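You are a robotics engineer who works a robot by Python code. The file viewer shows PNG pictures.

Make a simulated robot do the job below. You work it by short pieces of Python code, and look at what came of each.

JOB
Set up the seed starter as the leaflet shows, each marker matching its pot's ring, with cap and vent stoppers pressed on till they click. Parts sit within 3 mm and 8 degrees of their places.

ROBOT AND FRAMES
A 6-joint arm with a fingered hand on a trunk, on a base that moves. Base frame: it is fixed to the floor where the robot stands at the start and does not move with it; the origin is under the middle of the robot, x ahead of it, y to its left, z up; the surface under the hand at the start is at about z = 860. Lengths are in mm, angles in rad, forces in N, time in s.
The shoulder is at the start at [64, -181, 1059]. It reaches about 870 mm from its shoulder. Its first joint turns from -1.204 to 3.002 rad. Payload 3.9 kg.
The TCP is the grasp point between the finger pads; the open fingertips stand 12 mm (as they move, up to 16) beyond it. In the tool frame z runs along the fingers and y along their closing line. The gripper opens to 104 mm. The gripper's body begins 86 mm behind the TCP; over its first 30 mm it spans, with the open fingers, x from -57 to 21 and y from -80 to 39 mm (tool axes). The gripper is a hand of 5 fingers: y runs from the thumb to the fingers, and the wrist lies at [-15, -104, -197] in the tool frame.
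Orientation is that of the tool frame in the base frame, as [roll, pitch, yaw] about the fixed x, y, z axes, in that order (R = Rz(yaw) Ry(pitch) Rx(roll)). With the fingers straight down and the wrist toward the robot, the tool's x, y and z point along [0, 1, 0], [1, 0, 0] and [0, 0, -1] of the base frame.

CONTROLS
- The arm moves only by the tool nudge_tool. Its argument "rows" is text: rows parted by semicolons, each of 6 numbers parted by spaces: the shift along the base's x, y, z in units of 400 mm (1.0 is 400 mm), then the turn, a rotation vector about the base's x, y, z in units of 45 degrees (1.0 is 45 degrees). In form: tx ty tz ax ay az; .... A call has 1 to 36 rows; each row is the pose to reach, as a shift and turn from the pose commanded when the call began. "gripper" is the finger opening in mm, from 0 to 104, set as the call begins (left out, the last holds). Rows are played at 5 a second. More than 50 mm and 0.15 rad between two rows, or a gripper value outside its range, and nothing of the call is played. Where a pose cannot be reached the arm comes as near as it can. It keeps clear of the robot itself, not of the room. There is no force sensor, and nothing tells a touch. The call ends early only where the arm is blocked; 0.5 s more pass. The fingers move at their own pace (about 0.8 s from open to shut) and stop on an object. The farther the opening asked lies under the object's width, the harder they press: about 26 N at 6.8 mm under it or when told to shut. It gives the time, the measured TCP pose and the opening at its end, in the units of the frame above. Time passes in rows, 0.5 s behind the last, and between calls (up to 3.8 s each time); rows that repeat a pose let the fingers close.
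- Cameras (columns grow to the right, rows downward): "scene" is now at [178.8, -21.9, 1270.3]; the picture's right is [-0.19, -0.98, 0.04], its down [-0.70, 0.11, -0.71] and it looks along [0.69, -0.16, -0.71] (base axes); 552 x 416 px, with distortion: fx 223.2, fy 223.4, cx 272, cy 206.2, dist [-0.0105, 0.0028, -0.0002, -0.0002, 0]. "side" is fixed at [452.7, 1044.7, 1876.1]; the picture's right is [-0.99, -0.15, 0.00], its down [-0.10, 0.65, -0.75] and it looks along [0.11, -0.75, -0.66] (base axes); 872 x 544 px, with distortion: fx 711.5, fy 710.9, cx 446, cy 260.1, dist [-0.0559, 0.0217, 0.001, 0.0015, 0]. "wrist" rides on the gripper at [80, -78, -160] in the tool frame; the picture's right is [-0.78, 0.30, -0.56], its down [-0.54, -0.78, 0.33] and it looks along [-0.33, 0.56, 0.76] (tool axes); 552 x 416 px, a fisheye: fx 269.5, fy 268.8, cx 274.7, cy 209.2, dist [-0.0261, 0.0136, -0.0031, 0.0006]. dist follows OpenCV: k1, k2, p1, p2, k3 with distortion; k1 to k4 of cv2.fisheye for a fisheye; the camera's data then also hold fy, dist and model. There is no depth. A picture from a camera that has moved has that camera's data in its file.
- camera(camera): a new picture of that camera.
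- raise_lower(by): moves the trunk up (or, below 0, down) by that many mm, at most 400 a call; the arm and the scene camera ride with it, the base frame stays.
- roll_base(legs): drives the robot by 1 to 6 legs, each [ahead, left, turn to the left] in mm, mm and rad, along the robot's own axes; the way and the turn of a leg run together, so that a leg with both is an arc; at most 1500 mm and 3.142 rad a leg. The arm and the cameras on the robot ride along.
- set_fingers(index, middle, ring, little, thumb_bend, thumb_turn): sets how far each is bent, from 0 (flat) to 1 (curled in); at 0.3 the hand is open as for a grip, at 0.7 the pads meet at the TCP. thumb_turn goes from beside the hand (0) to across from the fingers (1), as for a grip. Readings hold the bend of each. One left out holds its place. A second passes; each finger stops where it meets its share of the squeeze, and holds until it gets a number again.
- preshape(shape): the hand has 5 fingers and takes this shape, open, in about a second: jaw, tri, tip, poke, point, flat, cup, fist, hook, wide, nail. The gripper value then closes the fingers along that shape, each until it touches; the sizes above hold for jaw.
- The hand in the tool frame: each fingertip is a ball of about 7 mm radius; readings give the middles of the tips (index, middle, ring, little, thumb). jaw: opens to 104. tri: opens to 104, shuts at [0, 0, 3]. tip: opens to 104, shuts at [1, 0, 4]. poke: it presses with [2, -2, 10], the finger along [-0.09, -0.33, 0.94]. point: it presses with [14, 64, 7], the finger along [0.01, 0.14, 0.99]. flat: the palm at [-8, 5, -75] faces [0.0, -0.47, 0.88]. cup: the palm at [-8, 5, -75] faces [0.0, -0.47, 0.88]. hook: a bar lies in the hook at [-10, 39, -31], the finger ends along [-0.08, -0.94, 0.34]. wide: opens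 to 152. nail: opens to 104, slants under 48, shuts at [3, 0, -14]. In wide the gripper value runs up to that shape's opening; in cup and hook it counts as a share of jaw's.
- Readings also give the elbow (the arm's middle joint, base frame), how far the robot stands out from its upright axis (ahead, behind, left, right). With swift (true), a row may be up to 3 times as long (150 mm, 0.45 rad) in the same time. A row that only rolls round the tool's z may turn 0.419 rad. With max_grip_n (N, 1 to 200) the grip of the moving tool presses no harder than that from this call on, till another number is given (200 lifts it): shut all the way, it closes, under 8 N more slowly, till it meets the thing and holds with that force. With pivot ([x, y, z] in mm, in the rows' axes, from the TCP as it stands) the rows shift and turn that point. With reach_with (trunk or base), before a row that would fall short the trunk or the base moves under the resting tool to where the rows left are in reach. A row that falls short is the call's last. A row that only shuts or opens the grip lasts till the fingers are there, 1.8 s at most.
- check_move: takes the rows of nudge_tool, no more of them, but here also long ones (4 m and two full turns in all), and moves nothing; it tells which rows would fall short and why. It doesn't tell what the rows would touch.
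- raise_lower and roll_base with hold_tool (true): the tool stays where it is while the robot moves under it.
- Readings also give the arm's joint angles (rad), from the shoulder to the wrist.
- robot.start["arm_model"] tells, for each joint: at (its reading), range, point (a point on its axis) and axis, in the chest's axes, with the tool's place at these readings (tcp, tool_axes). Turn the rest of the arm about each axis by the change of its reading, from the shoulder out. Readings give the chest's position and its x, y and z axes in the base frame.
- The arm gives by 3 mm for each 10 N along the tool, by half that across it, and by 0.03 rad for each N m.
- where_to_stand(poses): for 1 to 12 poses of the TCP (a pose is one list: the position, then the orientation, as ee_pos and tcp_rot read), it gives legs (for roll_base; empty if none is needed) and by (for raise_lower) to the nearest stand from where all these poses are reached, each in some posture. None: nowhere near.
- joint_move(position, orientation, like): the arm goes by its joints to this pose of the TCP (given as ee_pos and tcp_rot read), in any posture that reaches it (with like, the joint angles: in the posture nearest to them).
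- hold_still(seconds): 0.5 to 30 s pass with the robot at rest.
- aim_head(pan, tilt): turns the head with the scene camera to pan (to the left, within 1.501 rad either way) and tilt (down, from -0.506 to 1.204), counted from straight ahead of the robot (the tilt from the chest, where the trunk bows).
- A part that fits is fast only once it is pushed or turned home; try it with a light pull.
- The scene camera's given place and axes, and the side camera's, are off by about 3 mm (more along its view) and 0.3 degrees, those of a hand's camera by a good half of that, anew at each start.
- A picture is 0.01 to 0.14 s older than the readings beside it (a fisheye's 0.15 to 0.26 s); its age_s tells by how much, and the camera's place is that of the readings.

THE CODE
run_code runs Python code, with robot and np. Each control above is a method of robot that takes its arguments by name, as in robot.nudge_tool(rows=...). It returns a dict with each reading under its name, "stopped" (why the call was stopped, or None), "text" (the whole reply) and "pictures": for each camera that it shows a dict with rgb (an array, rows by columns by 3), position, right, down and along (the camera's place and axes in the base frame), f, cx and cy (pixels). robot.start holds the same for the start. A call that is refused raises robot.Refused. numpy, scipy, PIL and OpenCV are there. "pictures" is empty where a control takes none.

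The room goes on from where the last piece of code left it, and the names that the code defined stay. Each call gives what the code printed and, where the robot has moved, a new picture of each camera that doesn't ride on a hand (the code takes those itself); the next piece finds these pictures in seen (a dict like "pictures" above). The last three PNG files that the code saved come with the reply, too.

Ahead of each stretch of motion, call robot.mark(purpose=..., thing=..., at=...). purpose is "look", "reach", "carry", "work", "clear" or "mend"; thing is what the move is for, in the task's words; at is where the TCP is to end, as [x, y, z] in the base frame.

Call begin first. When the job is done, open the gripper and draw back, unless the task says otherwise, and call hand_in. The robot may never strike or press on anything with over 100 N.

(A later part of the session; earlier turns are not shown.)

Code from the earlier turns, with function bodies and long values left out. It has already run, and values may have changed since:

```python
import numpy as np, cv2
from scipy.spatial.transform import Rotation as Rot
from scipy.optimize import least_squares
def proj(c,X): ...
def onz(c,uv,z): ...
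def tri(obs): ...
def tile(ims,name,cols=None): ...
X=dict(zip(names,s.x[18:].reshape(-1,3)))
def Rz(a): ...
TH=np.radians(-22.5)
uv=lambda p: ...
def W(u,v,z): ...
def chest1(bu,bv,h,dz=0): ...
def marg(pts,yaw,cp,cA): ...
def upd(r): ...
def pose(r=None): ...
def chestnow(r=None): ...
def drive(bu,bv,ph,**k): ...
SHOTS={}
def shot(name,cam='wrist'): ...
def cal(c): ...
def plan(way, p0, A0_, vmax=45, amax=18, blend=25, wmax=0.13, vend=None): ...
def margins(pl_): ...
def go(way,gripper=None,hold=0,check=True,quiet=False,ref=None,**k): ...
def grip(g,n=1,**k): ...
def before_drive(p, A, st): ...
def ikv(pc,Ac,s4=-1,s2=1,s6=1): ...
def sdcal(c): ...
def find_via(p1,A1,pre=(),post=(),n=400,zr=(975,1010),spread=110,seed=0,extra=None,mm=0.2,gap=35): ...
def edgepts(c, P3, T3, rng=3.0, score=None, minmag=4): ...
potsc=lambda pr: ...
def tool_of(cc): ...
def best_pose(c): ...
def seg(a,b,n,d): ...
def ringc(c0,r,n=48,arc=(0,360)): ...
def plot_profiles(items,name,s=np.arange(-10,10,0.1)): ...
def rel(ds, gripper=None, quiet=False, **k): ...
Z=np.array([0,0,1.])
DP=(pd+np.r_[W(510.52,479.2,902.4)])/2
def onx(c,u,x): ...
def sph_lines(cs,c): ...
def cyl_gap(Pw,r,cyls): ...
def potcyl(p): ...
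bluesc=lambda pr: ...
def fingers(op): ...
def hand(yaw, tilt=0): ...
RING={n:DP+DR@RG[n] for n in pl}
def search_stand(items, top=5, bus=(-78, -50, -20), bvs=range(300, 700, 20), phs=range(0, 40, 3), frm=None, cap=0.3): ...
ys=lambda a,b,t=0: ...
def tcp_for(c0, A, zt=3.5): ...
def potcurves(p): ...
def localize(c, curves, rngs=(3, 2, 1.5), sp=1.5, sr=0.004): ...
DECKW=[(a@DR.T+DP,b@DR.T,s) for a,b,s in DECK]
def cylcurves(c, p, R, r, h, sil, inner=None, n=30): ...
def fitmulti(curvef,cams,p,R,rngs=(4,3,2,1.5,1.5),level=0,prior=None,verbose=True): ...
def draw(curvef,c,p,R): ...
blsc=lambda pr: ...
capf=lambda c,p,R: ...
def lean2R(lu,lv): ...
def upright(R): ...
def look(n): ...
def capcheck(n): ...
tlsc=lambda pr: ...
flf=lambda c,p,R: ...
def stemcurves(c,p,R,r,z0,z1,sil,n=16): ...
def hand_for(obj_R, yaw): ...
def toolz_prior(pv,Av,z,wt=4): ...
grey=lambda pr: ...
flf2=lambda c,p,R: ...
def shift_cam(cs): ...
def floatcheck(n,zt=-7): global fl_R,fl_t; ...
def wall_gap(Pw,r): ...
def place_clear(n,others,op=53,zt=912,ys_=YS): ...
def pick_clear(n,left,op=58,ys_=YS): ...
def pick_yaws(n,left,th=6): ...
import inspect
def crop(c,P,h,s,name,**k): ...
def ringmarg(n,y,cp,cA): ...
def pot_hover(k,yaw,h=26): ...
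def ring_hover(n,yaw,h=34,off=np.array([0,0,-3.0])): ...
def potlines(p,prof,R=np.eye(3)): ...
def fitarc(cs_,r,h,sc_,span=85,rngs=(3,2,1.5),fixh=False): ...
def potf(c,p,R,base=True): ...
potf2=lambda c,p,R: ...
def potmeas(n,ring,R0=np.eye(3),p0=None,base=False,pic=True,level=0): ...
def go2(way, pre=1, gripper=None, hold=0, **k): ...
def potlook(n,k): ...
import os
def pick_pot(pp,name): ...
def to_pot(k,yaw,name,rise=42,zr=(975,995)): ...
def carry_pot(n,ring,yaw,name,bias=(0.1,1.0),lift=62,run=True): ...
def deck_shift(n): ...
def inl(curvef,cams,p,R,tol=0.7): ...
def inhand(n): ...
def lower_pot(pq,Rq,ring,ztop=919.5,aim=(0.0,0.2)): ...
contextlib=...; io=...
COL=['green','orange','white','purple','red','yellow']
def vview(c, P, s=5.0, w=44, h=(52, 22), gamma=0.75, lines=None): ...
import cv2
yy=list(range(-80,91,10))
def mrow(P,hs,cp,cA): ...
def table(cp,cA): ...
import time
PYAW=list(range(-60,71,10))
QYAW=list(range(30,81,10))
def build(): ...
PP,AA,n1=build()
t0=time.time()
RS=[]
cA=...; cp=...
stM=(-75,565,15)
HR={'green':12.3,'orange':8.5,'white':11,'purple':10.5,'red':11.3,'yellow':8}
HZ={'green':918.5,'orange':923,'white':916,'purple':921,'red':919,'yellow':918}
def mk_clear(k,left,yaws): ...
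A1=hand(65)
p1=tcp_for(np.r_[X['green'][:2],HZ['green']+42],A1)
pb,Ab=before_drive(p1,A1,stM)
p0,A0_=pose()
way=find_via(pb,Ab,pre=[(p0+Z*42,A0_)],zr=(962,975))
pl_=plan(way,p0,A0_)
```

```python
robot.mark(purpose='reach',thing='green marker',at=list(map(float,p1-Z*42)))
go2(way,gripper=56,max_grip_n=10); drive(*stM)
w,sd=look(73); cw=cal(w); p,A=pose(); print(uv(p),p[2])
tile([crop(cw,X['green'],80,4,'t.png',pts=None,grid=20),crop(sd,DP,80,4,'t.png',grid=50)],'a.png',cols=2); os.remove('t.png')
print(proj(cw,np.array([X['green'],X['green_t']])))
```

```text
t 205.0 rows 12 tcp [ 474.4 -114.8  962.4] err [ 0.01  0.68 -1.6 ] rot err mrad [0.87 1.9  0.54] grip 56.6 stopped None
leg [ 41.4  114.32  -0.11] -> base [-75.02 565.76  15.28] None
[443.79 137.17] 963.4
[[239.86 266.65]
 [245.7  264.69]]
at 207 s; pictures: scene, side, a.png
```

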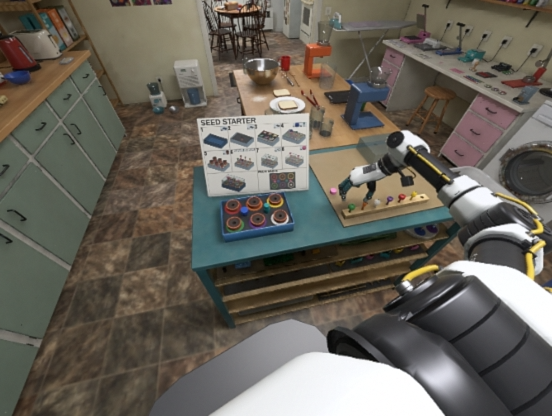

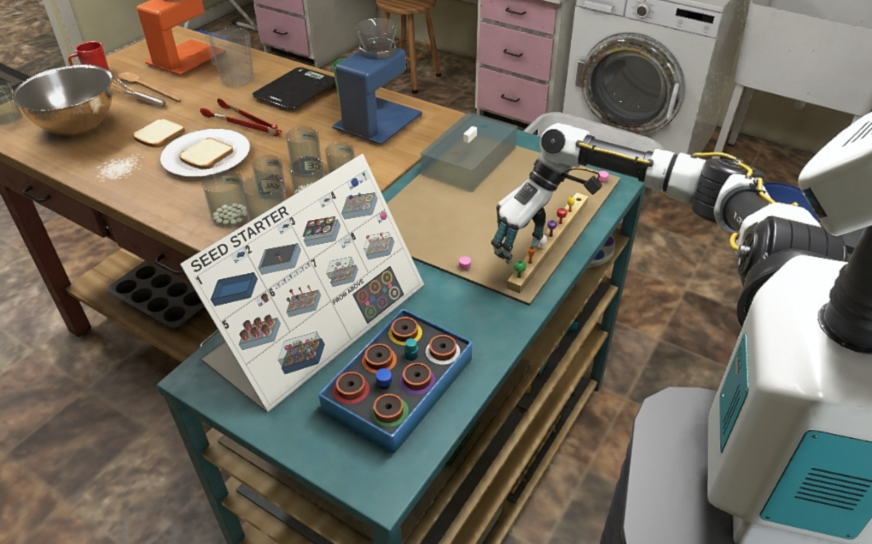

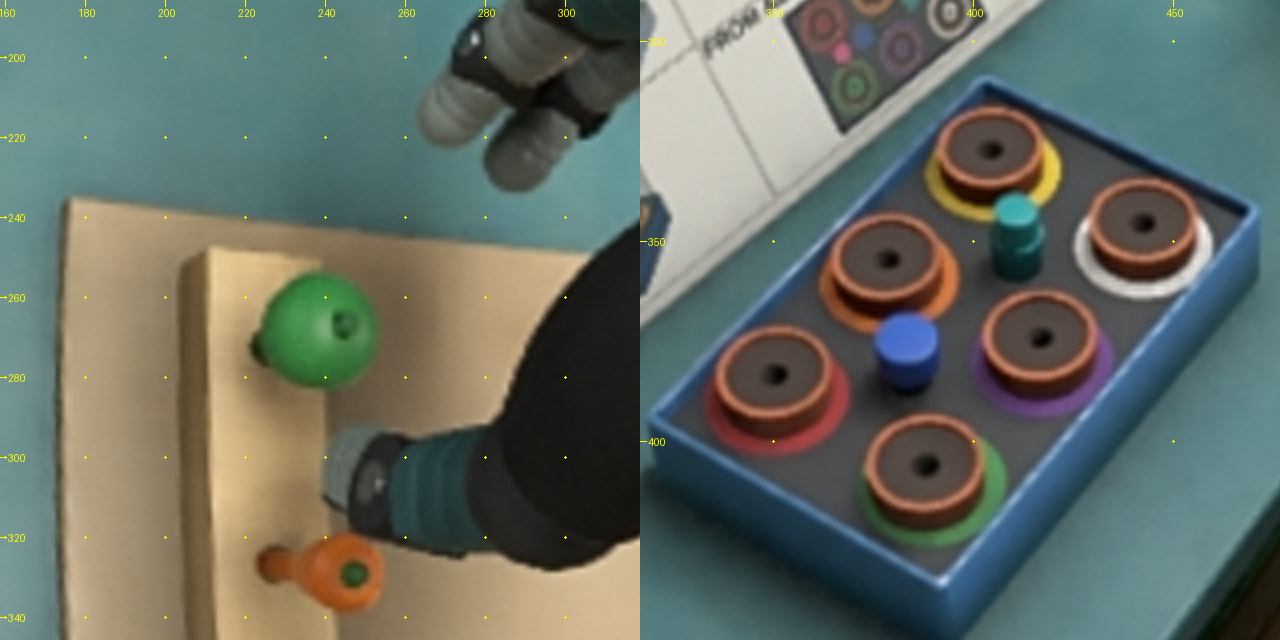

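```python
def knob(c,P,k,R=5):
    u_=proj(c,np.array([P]))[0]; x0,y0=int(round(u_[0])),int(round(u_[1])); s=4
    for it in range(3):
        yy_,xx_=np.mgrid[-R*s:R*s+1,-R*s:R*s+1]/s; m=np.hypot(xx_,yy_)<=R
        im=cv2.remap(c['rgb'].astype(np.float32),(xx_+u_[0]).astype(np.float32),(yy_+u_[1]).astype(np.float32),cv2.INTER_LINEAR)
        if k=='green': sc=-im[...,1]; sc=sc-np.percentile(sc[m],55)
        else: sc=(im[...,1]-np.maximum(im[...,0],im[...,2]))/(im.sum(2)+30); sc=np.clip(sc-0.01,0,0.06)
        wgt=np.clip(sc,0,None)*m; u_=u_+np.array([(wgt*xx_).sum(),(wgt*yy_).sum()])/wgt.sum()
    return u_
gsc=lambda pr:(pr[...,1]-0.5*(pr[...,0]+pr[...,2]))
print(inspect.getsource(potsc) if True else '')
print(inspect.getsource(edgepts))
```

```text
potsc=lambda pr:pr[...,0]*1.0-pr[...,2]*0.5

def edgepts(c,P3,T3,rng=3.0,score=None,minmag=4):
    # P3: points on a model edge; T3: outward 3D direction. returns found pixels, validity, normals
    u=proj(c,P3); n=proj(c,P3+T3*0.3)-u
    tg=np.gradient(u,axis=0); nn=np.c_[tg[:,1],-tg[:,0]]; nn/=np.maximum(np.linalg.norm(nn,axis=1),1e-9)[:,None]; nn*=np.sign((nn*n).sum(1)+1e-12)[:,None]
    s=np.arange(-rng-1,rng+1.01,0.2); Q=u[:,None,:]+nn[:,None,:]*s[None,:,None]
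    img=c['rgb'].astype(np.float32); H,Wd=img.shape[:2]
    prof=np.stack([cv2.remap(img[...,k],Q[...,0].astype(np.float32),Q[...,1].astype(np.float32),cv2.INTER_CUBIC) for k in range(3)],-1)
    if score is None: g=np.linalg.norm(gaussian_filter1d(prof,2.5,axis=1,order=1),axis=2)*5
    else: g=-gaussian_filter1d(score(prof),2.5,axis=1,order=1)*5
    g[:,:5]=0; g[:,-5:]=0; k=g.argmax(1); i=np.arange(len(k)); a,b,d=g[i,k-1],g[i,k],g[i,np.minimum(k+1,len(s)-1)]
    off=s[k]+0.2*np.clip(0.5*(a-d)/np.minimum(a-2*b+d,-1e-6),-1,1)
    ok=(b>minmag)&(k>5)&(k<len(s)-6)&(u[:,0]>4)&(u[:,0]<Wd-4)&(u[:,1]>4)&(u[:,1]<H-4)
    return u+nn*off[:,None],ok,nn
at 207 s; pictures: none, as the robot has not moved
```

```python
def ballfit(c,P,r,rngs=(4,2,1.5)):
    P=P.copy()
    for rng in rngs:
        d=P-c['position']; d/=np.linalg.norm(d); ex=np.cross(d,Z); ex/=np.linalg.norm(ex); ey=np.cross(ex,d); a=np.linspace(0,2*np.pi,48); D=np.cos(a)[:,None]*ex+np.sin(a)[:,None]*ey
        e,ok,nn=edgepts(c,P+D*r,D,rng,gsc)
        s=least_squares(lambda x:((proj(c,P+[x[0],x[1],0]+D[ok]*x[2])-e[ok])*nn[ok]).sum(1),[0,0,r],loss='cauchy',f_scale=.5); P=P+[s.x[0],s.x[1],0]; r=s.x[2]
    return P,r,(abs(s.fun)<.5).mean()
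Pg,rg,q_=ballfit(cw,np.r_[X['green'][:2],919],12.3); kn=knob(cw,X['green_t'],'green'); print(uv(Pg),rg,q_,kn,uv(onz(cw,kn,930.5)))
p,A=pose(); tgt=tcp_for(np.r_[Pg[:2],HZ['green']-1],A)
go([(tgt+Z*22,A),(tgt,A)],amax=12,gripper=38,blend=8)
r=grip(10,max_grip_n=8)
w,sd=look(74); cw=cal(w)
tile([crop(cw,Pg-Z*10,45,7,'t.png',grid=20,gamma=.8),crop(sd,Pg-Z*10,22.5,14,'t.png',grid=10,gamma=.8)],'a.png',cols=2); os.remove('t.png')
```

```text
[441.05 135.3 ] 12.194670558686166 0.9166666666666666 [244.23 267.19] [440.27 134.59]
t 208.4 rows 4 tcp [459.3 -43.2 921.7] err [-0.39  0.58  0.7 ] rot err mrad [0. 0. 0.] grip 38.9 stopped None
t 209.7 grip 19.3 tcp [459.3, -43.2, 921.7] tips [[8.3, 15.0, 3.5], [-9.0, 14.8, 3.7], [-23.5, -8.2, -61.1], [-35.8, -7.7, -67.3], [-0.7, -18.0, 2.3]] None
at 210 s; pictures: scene, side, a.png
```

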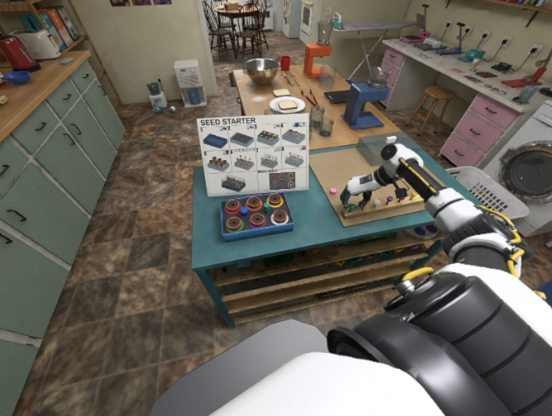

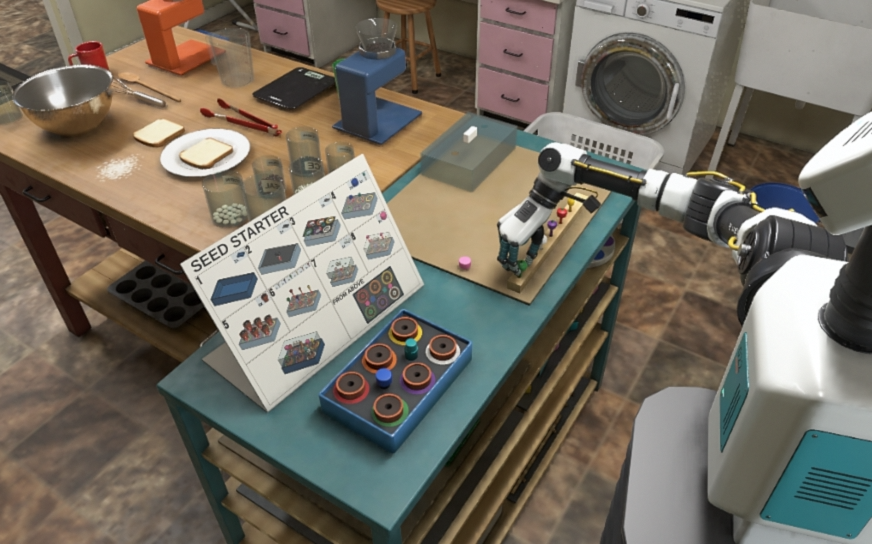

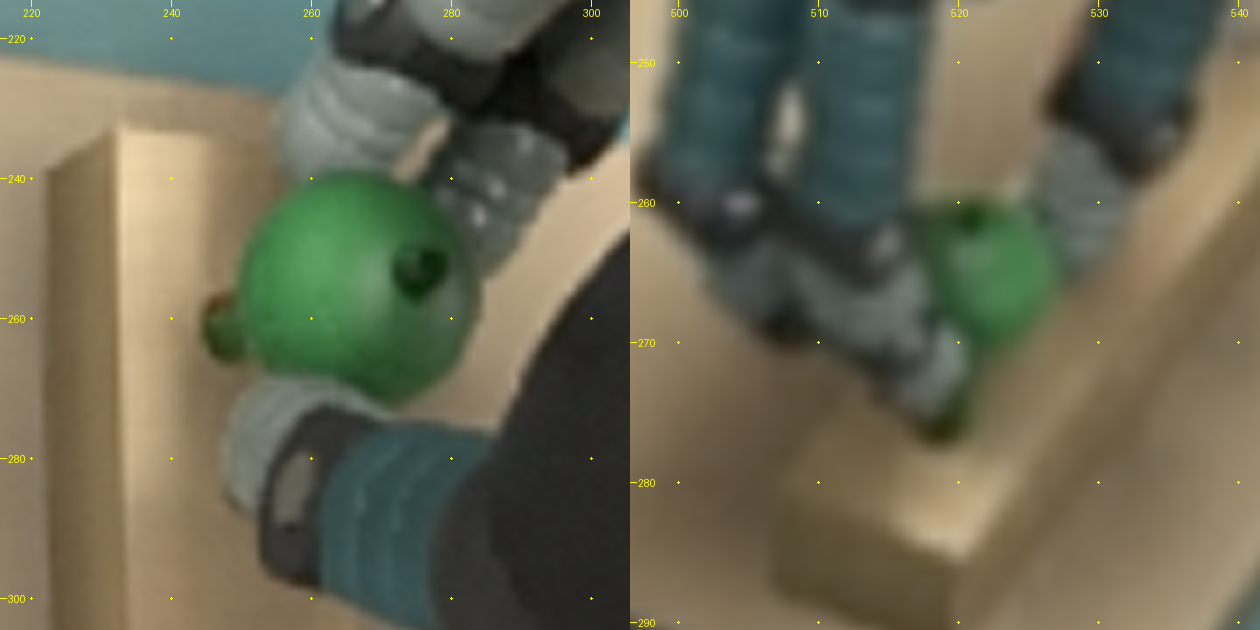

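```python
MKX=np.array([[0,0,3,13.],[0,0,30,4.],[0,0,50,4.]])
def carry_mk(k,yaw,off=(0,0),ztcp=979,side=None,run=True,zr=(985,1005)):
    p0,A0_=pose(); A1=hand(yaw); p1=np.r_[RING[k][:2],ztcp]+W(off[0],off[1],0)
    pre=[(p0+Z*36,A0_)]+([] if side is None else [(p0+Z*52+W(side[0],side[1],0),A0_)])
    way=find_via(p1+Z*18,A1,pre=pre,post=[(p1,A1)],zr=zr,extra=MKX,n=600)
    pl_=plan(way,p0,A0_,blend=15); print(np.round(margins(pl_),2)); print(np.round([np.r_[uv(p),p[2]] for p,A in pl_]).T)
    if run:
        robot.mark(purpose='carry',thing=k+' marker into the pot in the '+k+' ring',at=list(map(float,np.r_[p1[:2],948]))); go(way,hold=1,blend=15)
    return way
way=carry_mk('green',66,off=(1.5,0),run=False)
```

```text
via [460.7  415.05] 986 yaw 66 min margin 0.2 leaf gap 157
[0.66 0.55 0.5  0.51 0.56 0.62 0.55 0.45 0.35 0.27 0.21 0.2  0.2 ]
[[441. 441. 444. 448. 451. 454. 457. 460. 464. 467. 471. 473. 473.]
 [136. 143. 186. 230. 274. 318. 361. 405. 449. 493. 537. 560. 561.]
 [934. 957. 963. 967. 972. 976. 980. 985. 988. 992. 995. 990. 979.]]
at 210 s; pictures: none, as the robot has not moved
```

```python
def carry_mk(k,yaw,off=(0,0),ztcp=979,side=None,run=True,zr=(988,1005),lift=50):
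    p0,A0_=pose(); A1=hand(yaw); p1=np.r_[RING[k][:2],ztcp]+W(off[0],off[1],0)
    pre=[(p0+Z*lift,A0_)]+([] if side is None else [(p0+Z*(lift+8)+W(side[0],side[1],0),A0_)])
    way=find_via(p1+Z*16,A1,pre=pre,post=[(p1,A1)],zr=zr,extra=MKX,n=600)
    pl_=plan(way,p0,A0_,blend=12,amax=16); print(np.round(margins(pl_),2)); print(np.round([np.r_[uv(p),p[2]] for p,A in pl_]).T)
    if run:
        robot.mark(purpose='carry',thing=k+' marker into the pot in the '+k+' ring',at=list(map(float,np.r_[p1[:2],948]))); go(way,hold=1,blend=12,amax=16)
    return way
way=carry_mk('green',66,off=(1.5,0))
w,sd=look(75); cw=localize(cal(w),DECKW); cs=shift_cam(sd); pv,Av=tool_of(cw)
tile([crop(cw,pv-Z*35,50,7,'t.png',grid=20,gamma=.7),crop(cs,pv-Z*30,25,14,'t.png',grid=10,gamma=.7)],'a.png',cols=2); os.remove('t.png')
```

```text
via [460.7  415.05] 989 yaw 66 min margin 0.2 leaf gap 161
[0.67 0.55 0.46 0.46 0.5  0.56 0.61 0.51 0.42 0.33 0.26 0.21 0.21 0.2 ]
[[441. 441. 443. 446. 449. 452. 455. 458. 461. 464. 468. 471. 473. 473.]
 [136. 136. 163. 205. 247. 289. 332. 374. 416. 458. 500. 541. 560. 561.]
 [932. 958. 973. 976. 978. 981. 984. 986. 989. 990. 992. 994. 989. 979.]]
t 213.0 rows 15 tcp [650.8 337.6 978.1] err [-0.91  0.27 -0.9 ] rot err mrad [ 1.75 -3.29  1.99] grip 19.0 stopped None
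localize shift [-2.08  2.03  4.83] mrad [ 4.35  5.25 -3.33] inl 130 / 152
at 213 s; pictures: scene, side, a.png
```

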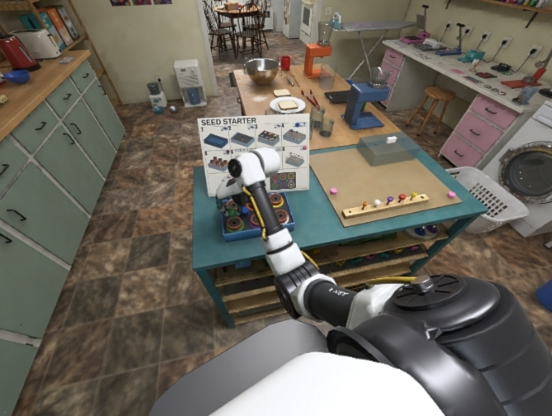

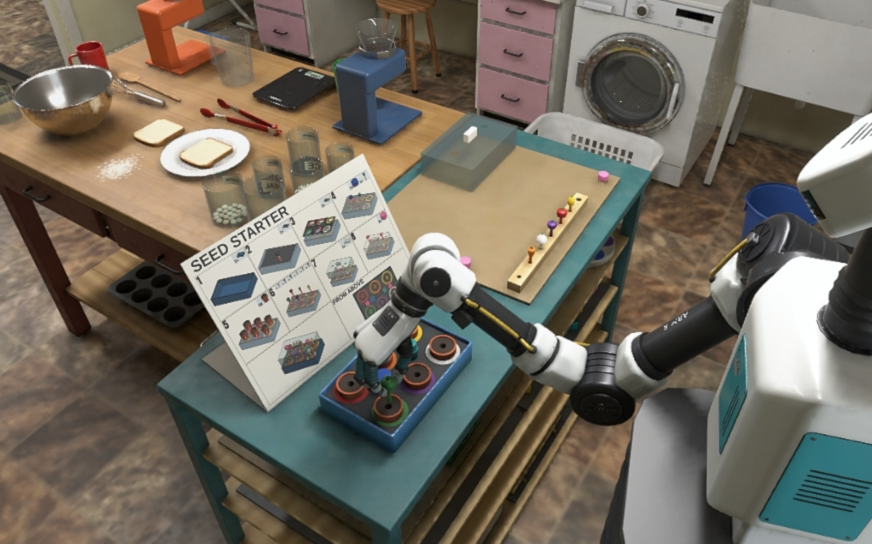

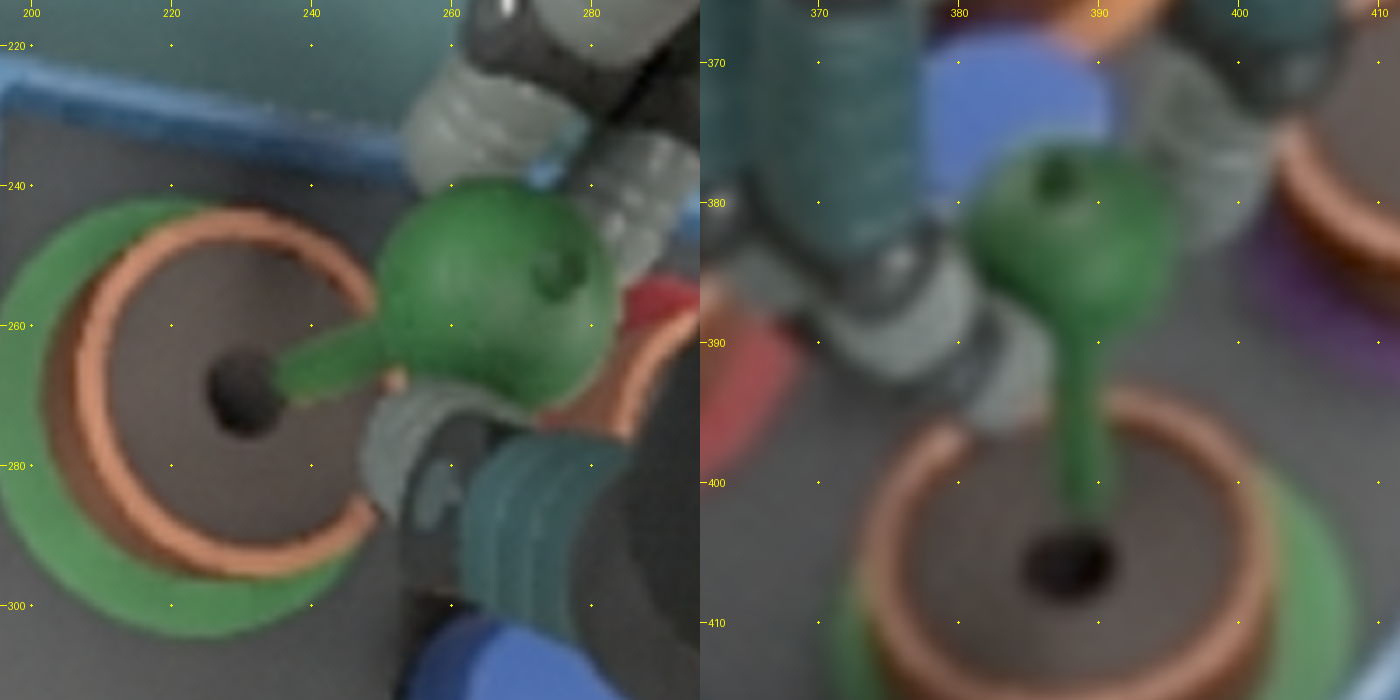

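```python
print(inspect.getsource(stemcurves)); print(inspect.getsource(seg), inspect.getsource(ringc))
T=tri([(cw,(237.6,267.3)),(cs,(389.1,401.4))]); K=tri([(cw,(275.5,252.3)),(cs,(387.2,378.3))]); print(T,K)
```

```text
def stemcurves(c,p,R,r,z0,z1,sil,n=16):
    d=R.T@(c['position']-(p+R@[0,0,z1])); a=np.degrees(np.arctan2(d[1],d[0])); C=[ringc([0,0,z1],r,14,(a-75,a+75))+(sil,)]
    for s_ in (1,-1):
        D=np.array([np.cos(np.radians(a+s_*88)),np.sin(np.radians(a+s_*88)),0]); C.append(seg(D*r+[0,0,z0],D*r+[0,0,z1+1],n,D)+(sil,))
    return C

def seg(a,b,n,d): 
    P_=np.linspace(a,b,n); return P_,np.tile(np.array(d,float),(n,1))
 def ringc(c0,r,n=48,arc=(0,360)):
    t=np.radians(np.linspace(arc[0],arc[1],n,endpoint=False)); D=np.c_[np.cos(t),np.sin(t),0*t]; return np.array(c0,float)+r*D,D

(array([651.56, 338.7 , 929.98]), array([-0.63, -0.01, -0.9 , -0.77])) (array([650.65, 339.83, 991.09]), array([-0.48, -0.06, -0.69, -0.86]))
at 213 s; pictures: none, as the robot has not moved
```

```python
ML=61.0
def quiet(f,*a,**k):
    with contextlib.redirect_stdout(io.StringIO()): return f(*a,**k)
def tie(c,P,Pref):
    # shift camera c so that the pot top it sees lies at Pref
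    for rng in (3,1.5):
        data=[]
        for Pm,Dm,sc_ in potf2(c,P,np.eye(3))[:2]+[ringc([0,0,0],24.3,60)+(potsc,)]:
            e,ok,nn=edgepts(c,Pm+P,Dm,rng*(1 if c['model']=='fisheye' else .6)+.2,sc_,minmag=3); data.append((Pm[ok],e[ok],nn[ok]))
        Pm,e,nn=[np.concatenate(x) for x in zip(*data)]
        s=least_squares(lambda x:((proj(c,Pm+P+[x[0],x[1],0])-e)*nn).sum(1),[0,0],loss='cauchy',f_scale=.4); P=P+[s.x[0],s.x[1],0]
    d=dict(c); d['position']=c['position']+(Pref-P if Pref is not None else 0); return d,P
def mkcurves(k,zmin=None):
    def f(c,p,R):
        d=R.T@(c['position']-p); a=np.degrees(np.arctan2(d[1],d[0])); el=np.arctan2(d[2],np.hypot(d[0],d[1]))
        top=np.clip(47-(HR[k]+1.5)/np.cos(el),14,34); z0=1.5 if zmin is None else zmin; C=[]
        if zmin is None: C.append(ringc([0,0,0],2.9,14,(a-60,a+60))+(None,))
        for s_ in (1,-1):
            D=np.array([np.cos(np.radians(a+s_*89)),np.sin(np.radians(a+s_*89)),0]); C.append(seg(D*2.95+[0,0,z0],D*2.95+[0,0,max(top,z0+3)],16,D)+(None,))
        return C
    return f
def mkmeas(n,k,init=None,new=True,zmin=None,kz=None):
    if new: w,sd=look(n)
    else: w,sd=SHOTS['w%d'%n],sdcal(SHOTS['sd%d'%n])
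    cw=quiet(localize,cal(w),DECKW); cs=shift_cam(sd); P0=np.r_[RING[k][:2],918.3]
    cw,Pw_=tie(cw,P0,None); cs,Ps_=tie(cs,P0,Pw_); pv,Av=tool_of(cw); f=mkcurves(k,zmin)
    K0=pv+Av@[0,0.5,3.5-(931-HZ[k])] if init is None else init[0]+init[1][:,2]*ML
    kn=knob(cw,K0,k); ray=onz(cw,kn,K0[2])
    pri=lambda p,R:np.r_[(proj(cw,(p+R[:,2]*ML)[None])[0]-kn)*2.5,((p+R[:,2]*ML)[2]-K0[2])*0.15]
    out=[]
    for du in ([-6,-3,0,3,6] if init is None else [0]):
        for dv in ([-6,-3,0,3,6] if init is None else [0]):
            if init is None: t=ray+W(du,dv,0); t[2]=ray[2]-np.sqrt(ML**2-du*du-dv*dv); R0=upright_inv(ray-t)
            else: t,R0=init
            try: p_,R_=fitmulti(f,[cw,cs],t,R0,rngs=(2.5,1.5,1.2),prior=pri,verbose=False); out.append((inl(f,[cw,cs],p_,R_,0.6),p_,R_))
            except Exception as e: pass
    q,T,R=max(out,key=lambda o:o[0]); K=T+R[:,2]*ML
    print('pot off ring',uv(Pw_-P0),'side',uv(Ps_-P0),'| tip off hole',uv(T-Pw_),'tip z',round(T[2],1),'lean',np.degrees(uv(R[:,2])),'knob in tool',Av.T@(K-pv),'inl',q,sorted([o[0] for o in out])[-4:],'tool z',round(pv[2],1),pose()[0][2])
    L=lambda c:draw(f,c,T,R)+[ringc(Pw_,24.3,60)[0],ringc(Pw_-Z*1.2,6,30)[0],ringc([0,0,0],2.5,20)[0]@R.T+K]
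    tile([crop(cw,T+Z*18,45,7,'t.png',grid=20,gamma=.7,lines=L(cw)),crop(cs,T+Z*22,22.5,14,'t.png',grid=10,gamma=.7,lines=L(cs))],'a.png',cols=2); os.remove('t.png')
    return dict(T=T,R=R,H=Pw_,pv=pv,Av=Av,cw=cw,cs=cs)
def upright_inv(z):
    z=z/np.linalg.norm(z); ax=np.cross(Z,z); n=np.linalg.norm(ax); return Rot.from_rotvec(ax/max(n,1e-9)*np.arcsin(n)).as_matrix()
M=mkmeas(75,'green',new=False)
```

```text
pot off ring [1.1  1.03] side [2.09 1.34] | tip off hole [-2.24 -0.37] tip z 934.2 lean [-0.75  0.2 ] knob in tool [  2.25  -0.52 -12.38] inl 57 [53, 54, 56, 57] tool z 982.9 978.1
at 213 s; pictures: a.png
```

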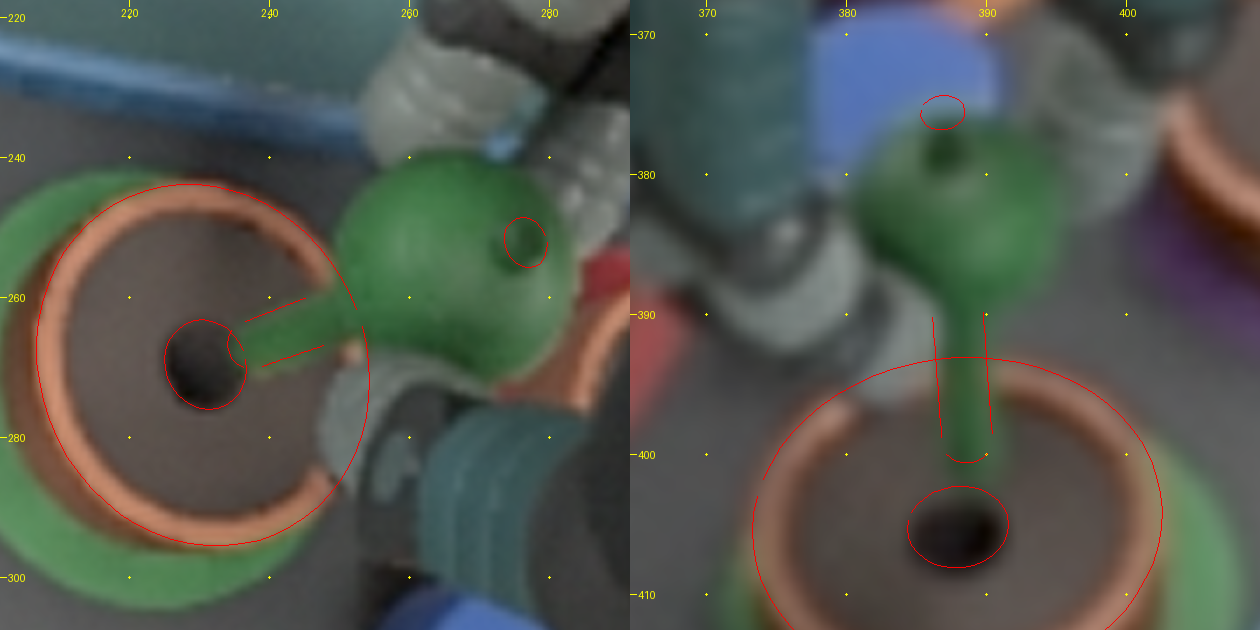

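```python
CSC={'green':gsc,'orange':lambda pr:pr[...,0]-pr[...,2],'white':lambda pr:pr.mean(-1),'purple':lambda pr:0.5*(pr[...,0]+pr[...,2])-pr[...,1]+0.3*(pr[...,2]-pr[...,0]),'red':lambda pr:pr[...,0]-pr[...,1],'yellow':lambda pr:0.5*(pr[...,0]+pr[...,1])-pr[...,2]}
def mkcurves(k,zmin=None):
    def f(c,p,R):
        d=R.T@(c['position']-p); a=np.degrees(np.arctan2(d[1],d[0])); el=np.arctan2(d[2],np.hypot(d[0],d[1]))
        top=np.clip(47-(HR[k]+1.5)/np.cos(el),14,34); z0=1.5 if zmin is None else zmin; C=[]
        if zmin is None: C.append(ringc([0,0,0],2.9,14,(a-60,a+60))+(CSC[k],))
        for s_ in (1,-1):
            D=np.array([np.cos(np.radians(a+s_*89)),np.sin(np.radians(a+s_*89)),0]); C.append(seg(D*2.95+[0,0,z0],D*2.95+[0,0,max(top,z0+3)],16,D)+(CSC[k],))
        return C
    return f
def mkmeas(n,k,init=None,new=True,zmin=None,ks=True,kzo=None):
    if new: w,sd=look(n)
    else: w,sd=SHOTS['w%d'%n],sdcal(SHOTS['sd%d'%n])
    cw=quiet(localize,cal(w),DECKW); cs=shift_cam(sd); P0=np.r_[RING[k][:2],918.3]
    cw,Pw_=tie(cw,P0,None); cs,Ps_=tie(cs,P0,Pw_); pv,Av=tool_of(cw); f=mkcurves(k,zmin); zr_=w['state']['ee_pos'][2]
    K0=pv+Av@[0,0.5,3.5-(931-HZ[k])]; kn=knob(cw,K0,k); kn=knob(cw,onz(cw,kn,K0[2]),k,R=4)
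    zk=(zr_+1.5+pv[2])/2-3.5+931-HZ[k]; ray=onz(cw,kn,zk); ksd=knob(cs,ray,k,R=2.5) if ks else None
    if ks and not np.isfinite(ksd).all(): ks=False
    def pri(p,R):
        K=p+R[:,2]*ML; return np.r_[(proj(cw,K[None])[0]-kn)*2.5,(K[2]-zk)*0.3,(proj(cs,K[None])[0]-ksd)*2.5 if ks else []]
    out=[]; G=[-6,-3,0,3,6] if init is None else [0]
    for du in G:
        for dv in G:
            if init is None: t=ray+W(du,dv,0); t[2]=ray[2]-np.sqrt(ML**2-du*du-dv*dv); R0=upright_inv(ray-t)
            else: R0=init; t=ray-R0[:,2]*ML
            try: p_,R_=fitmulti(f,[cw,cs],t,R0,rngs=(2.5,1.5,1.2),prior=pri,verbose=False); out.append((inl(f,[cw,cs],p_,R_,0.6),p_,R_))
            except Exception as e: pass
    q,T,R=max(out,key=lambda o:o[0]); K=T+R[:,2]*ML
    print('pot off ring',uv(Pw_-P0),'side',uv(Ps_-P0),'| tip off hole',uv(T-Pw_),'tip z',round(T[2],1),'lean',np.degrees(uv(R[:,2])),'knob in tool',Av.T@(K-pv),'inl',q,sorted([o[0] for o in out])[-4:],'tool z',round(pv[2],1),zr_,'prior',np.round(pri(T,R),1))
    L=lambda c:draw(f,c,T,R)+[ringc(Pw_,24.3,60)[0],ringc(Pw_-Z*1.2,6,30)[0],ringc([0,0,0],2.5,20)[0]@R.T+K]
    tile([crop(cw,T+Z*22,45,7,'t.png',grid=20,gamma=.7,lines=L(cw)),crop(cs,T+Z*26,22.5,14,'t.png',grid=10,gamma=.7,lines=L(cs))],'a.png',cols=2); os.remove('t.png')
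    return dict(T=T,R=R,H=Pw_,pv=pv,Av=Av,cw=cw,cs=cs)
M=mkmeas(75,'green',new=False)
```

```text
pot off ring [1.1  1.03] side [2.09 1.34] | tip off hole [-2.64 -1.14] tip z 936.6 lean [-1.77  0.33] knob in tool [  3.35  -1.68 -14.77] inl 76 [69, 76, 76, 76] tool z 982.9 978.1 prior [-0.   0.   2.2  2.  -9. ]
at 213 s; pictures: a.png
```

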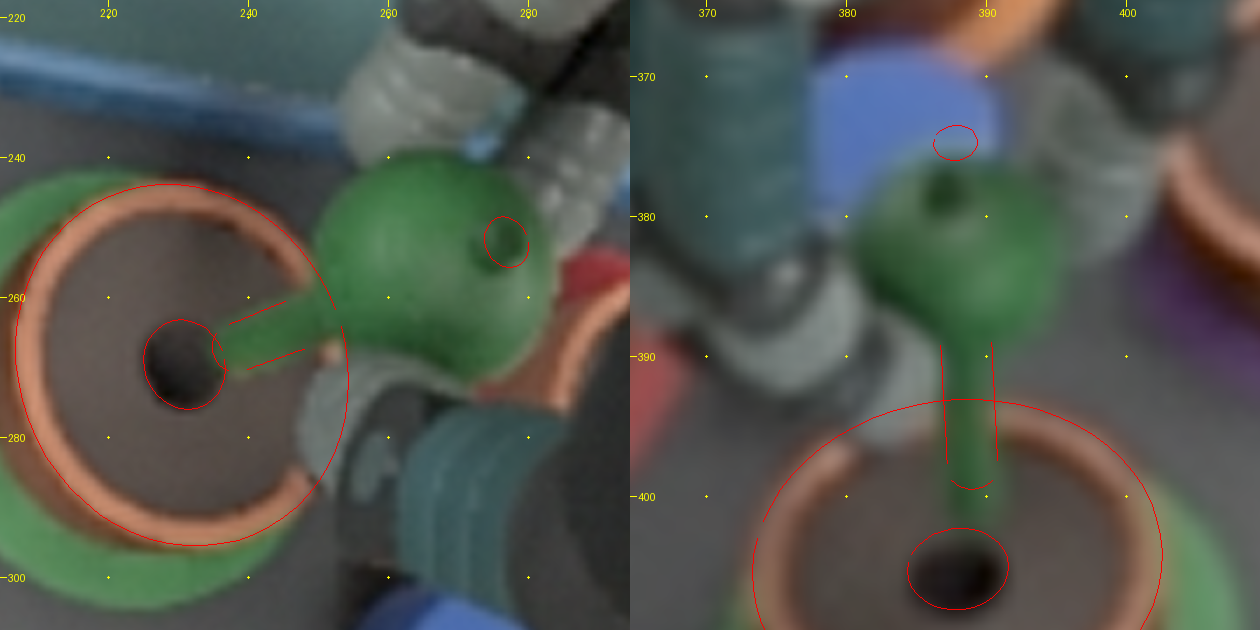

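```python
ws=[shot('w76')]+[shot('tmp') for i in range(2)]; sds=[shot('sd76','side')]+[shot('tmp','side') for i in range(5)]
def avg(cs_): d=dict(cs_[0]); d['rgb']=np.mean([c['rgb'] for c in cs_],0).round().astype(np.uint8); return d
cw=dict(M['cw']); cw['rgb']=avg(ws)['rgb']; cs=dict(M['cs']); cs['rgb']=avg(sds)['rgb']; H=M['H']
print(np.abs(cw['rgb'].astype(int)-M['cw']['rgb'])[240:290,220:290].mean())
vl=[np.array([H+Z*h for h in range(0,80,5)])]+[ringc(H+Z*h,3,20)[0] for h in (0,10,20,70)]
def gray(c): d=dict(c); g=cv2.cvtColor(c['rgb'],cv2.COLOR_RGB2GRAY); d['rgb']=np.dstack([g]*3); return d
tile([crop(cw,H+Z*35,40,8,'t.png',grid=10,gamma=.7,lines=vl),crop(cs,H+Z*35,20,16,'t.png',grid=10,gamma=.7,lines=vl),crop(gray(cs),H+Z*35,20,16,'t.png',grid=10,gamma=.7,gain=1.5)],'a.png',cols=3); os.remove('t.png')
```

```text
0.9974285714285714
at 213 s; pictures: a.png
```

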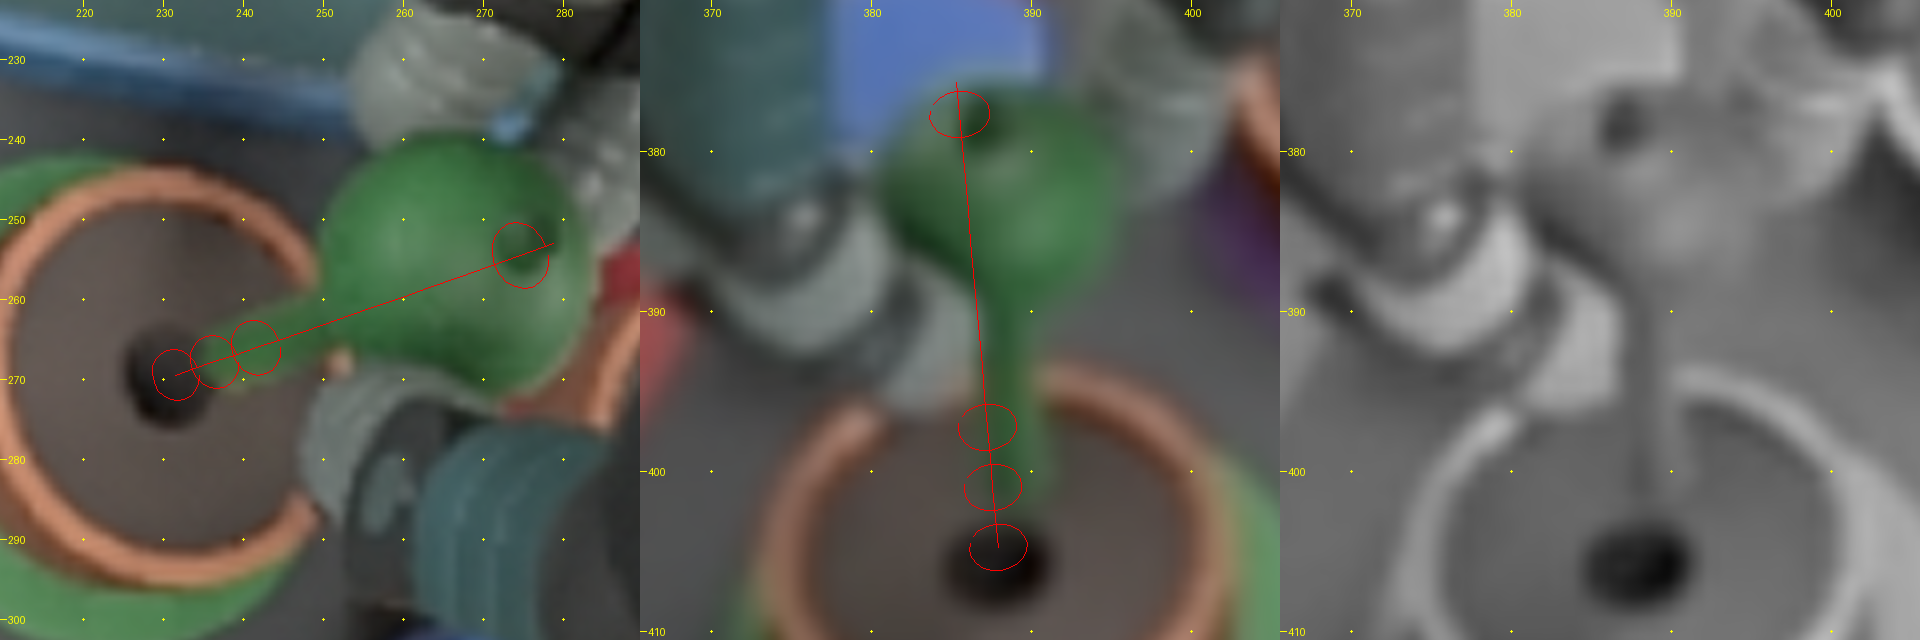

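```python
r=upd(robot.hold_still(seconds=0.5)); print(r['t'],r['ee_pos'])
M=mkmeas(77,'green'); print(np.abs(SHOTS['w77']['rgb'].astype(int)-SHOTS['w75']['rgb'])[240:290,200:250].mean(),np.abs(SHOTS['sd77']['rgb'].astype(int)-SHOTS['sd75']['rgb'])[370:400,370:400].mean(),SHOTS['w77']['age_s'],SHOTS['sd77']['age_s'])
```

```text
213.5 [651.0, 338.0, 978.5]
pot off ring [0.96 1.06] side [2.06 1.34] | tip off hole [-1.96 -1.34] tip z 930.0 lean [-1.12  0.98] knob in tool [  2.22  -0.24 -12.64] inl 87 [86, 86, 86, 87] tool z 978.3 978.5 prior [-0.  -0.   0.8  0.6 -2.5]
11.259066666666667 2.9207407407407406 0.239 0.032
at 213 s; pictures: scene, side, a.png
```

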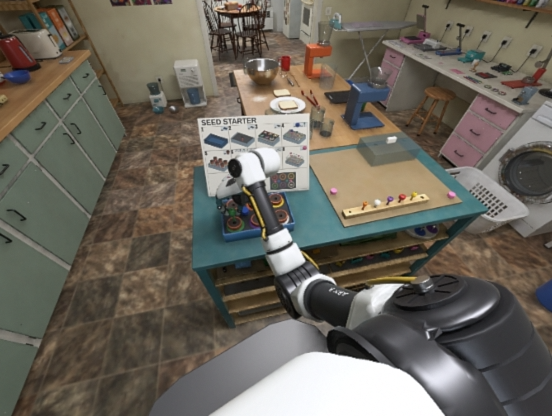

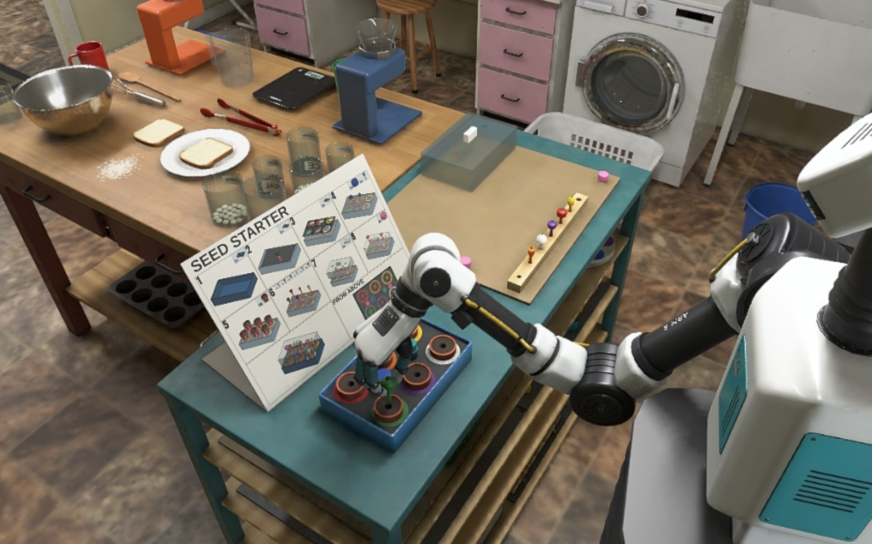

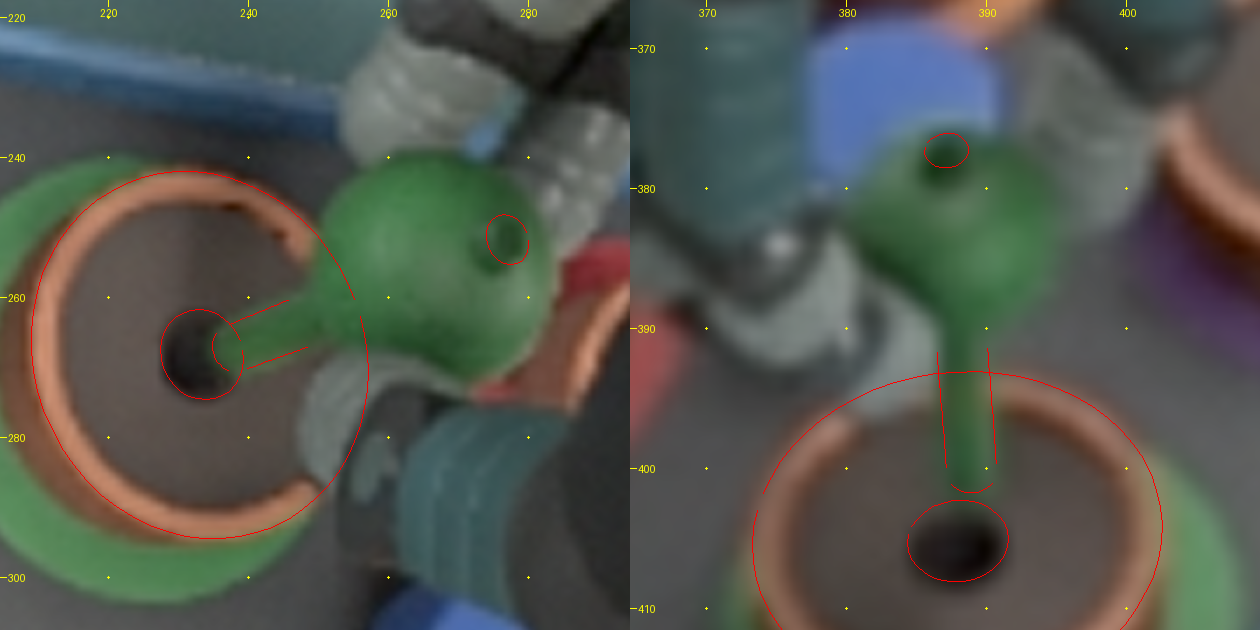

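```python
d=W(1.7,1.2,0); rel([d-Z*5,d-Z*9.5]+[d-Z*9.5]*3); M=mkmeas(78,'green',init=M['R'])
```

```text
t 214.5 moved uv [ 1.46 -0.91] dz -8.6 z 969.9 grip 19.7 None
pot off ring [1.01 1.07] side [1.94 1.29] | tip off hole [ 0.21 -0.22] tip z 921.3 lean [-1.46 -0.  ] knob in tool [  2.14  -0.79 -12.14] inl 81 [81] tool z 970.1 969.9 prior [ 0.1 -0.   0.7  2.1 -4.3]
at 215 s; pictures: scene, side, a.png
```

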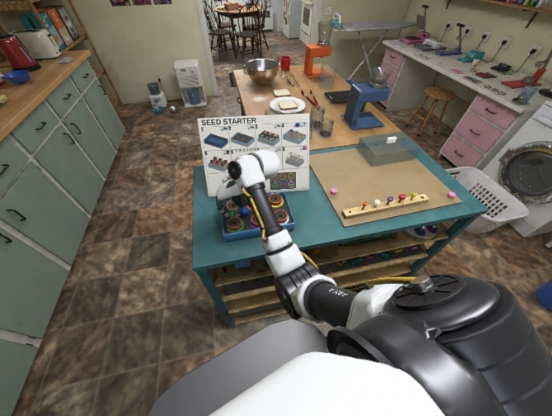

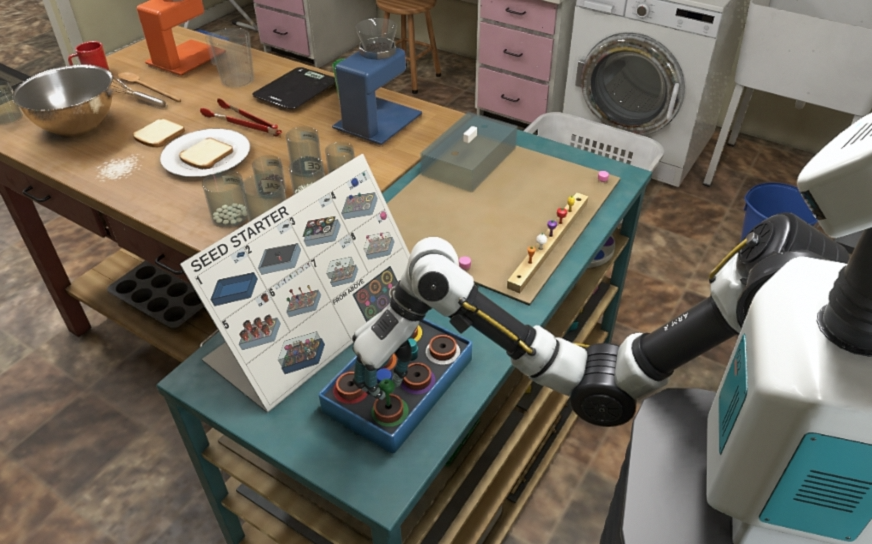

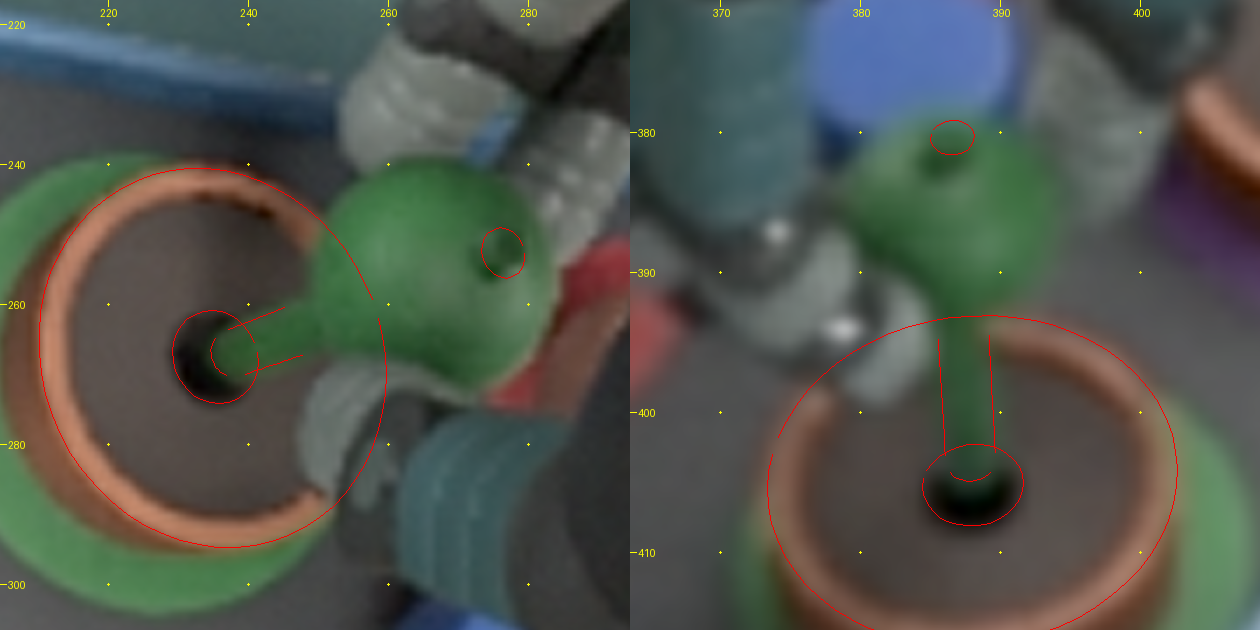

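```python
rel([-Z*4,-Z*8,-Z*11]+[-Z*11]*2); M=mkmeas(79,'green',init=M['R'],zmin=9)
```

```text
t 215.6 moved uv [1.33 0.98] dz -11.0 z 958.9 grip 18.5 None
pot off ring [0.82 1.13] side [1.2  1.54] | tip off hole [0.88 0.55] tip z 909.2 lean [-0.42  0.28] knob in tool [  1.09   0.3  -10.42] inl 51 [51] tool z 959.8 958.9 prior [-0.1  0.   0.3  0.  -1.7]
at 216 s; pictures: scene, side, a.png
```

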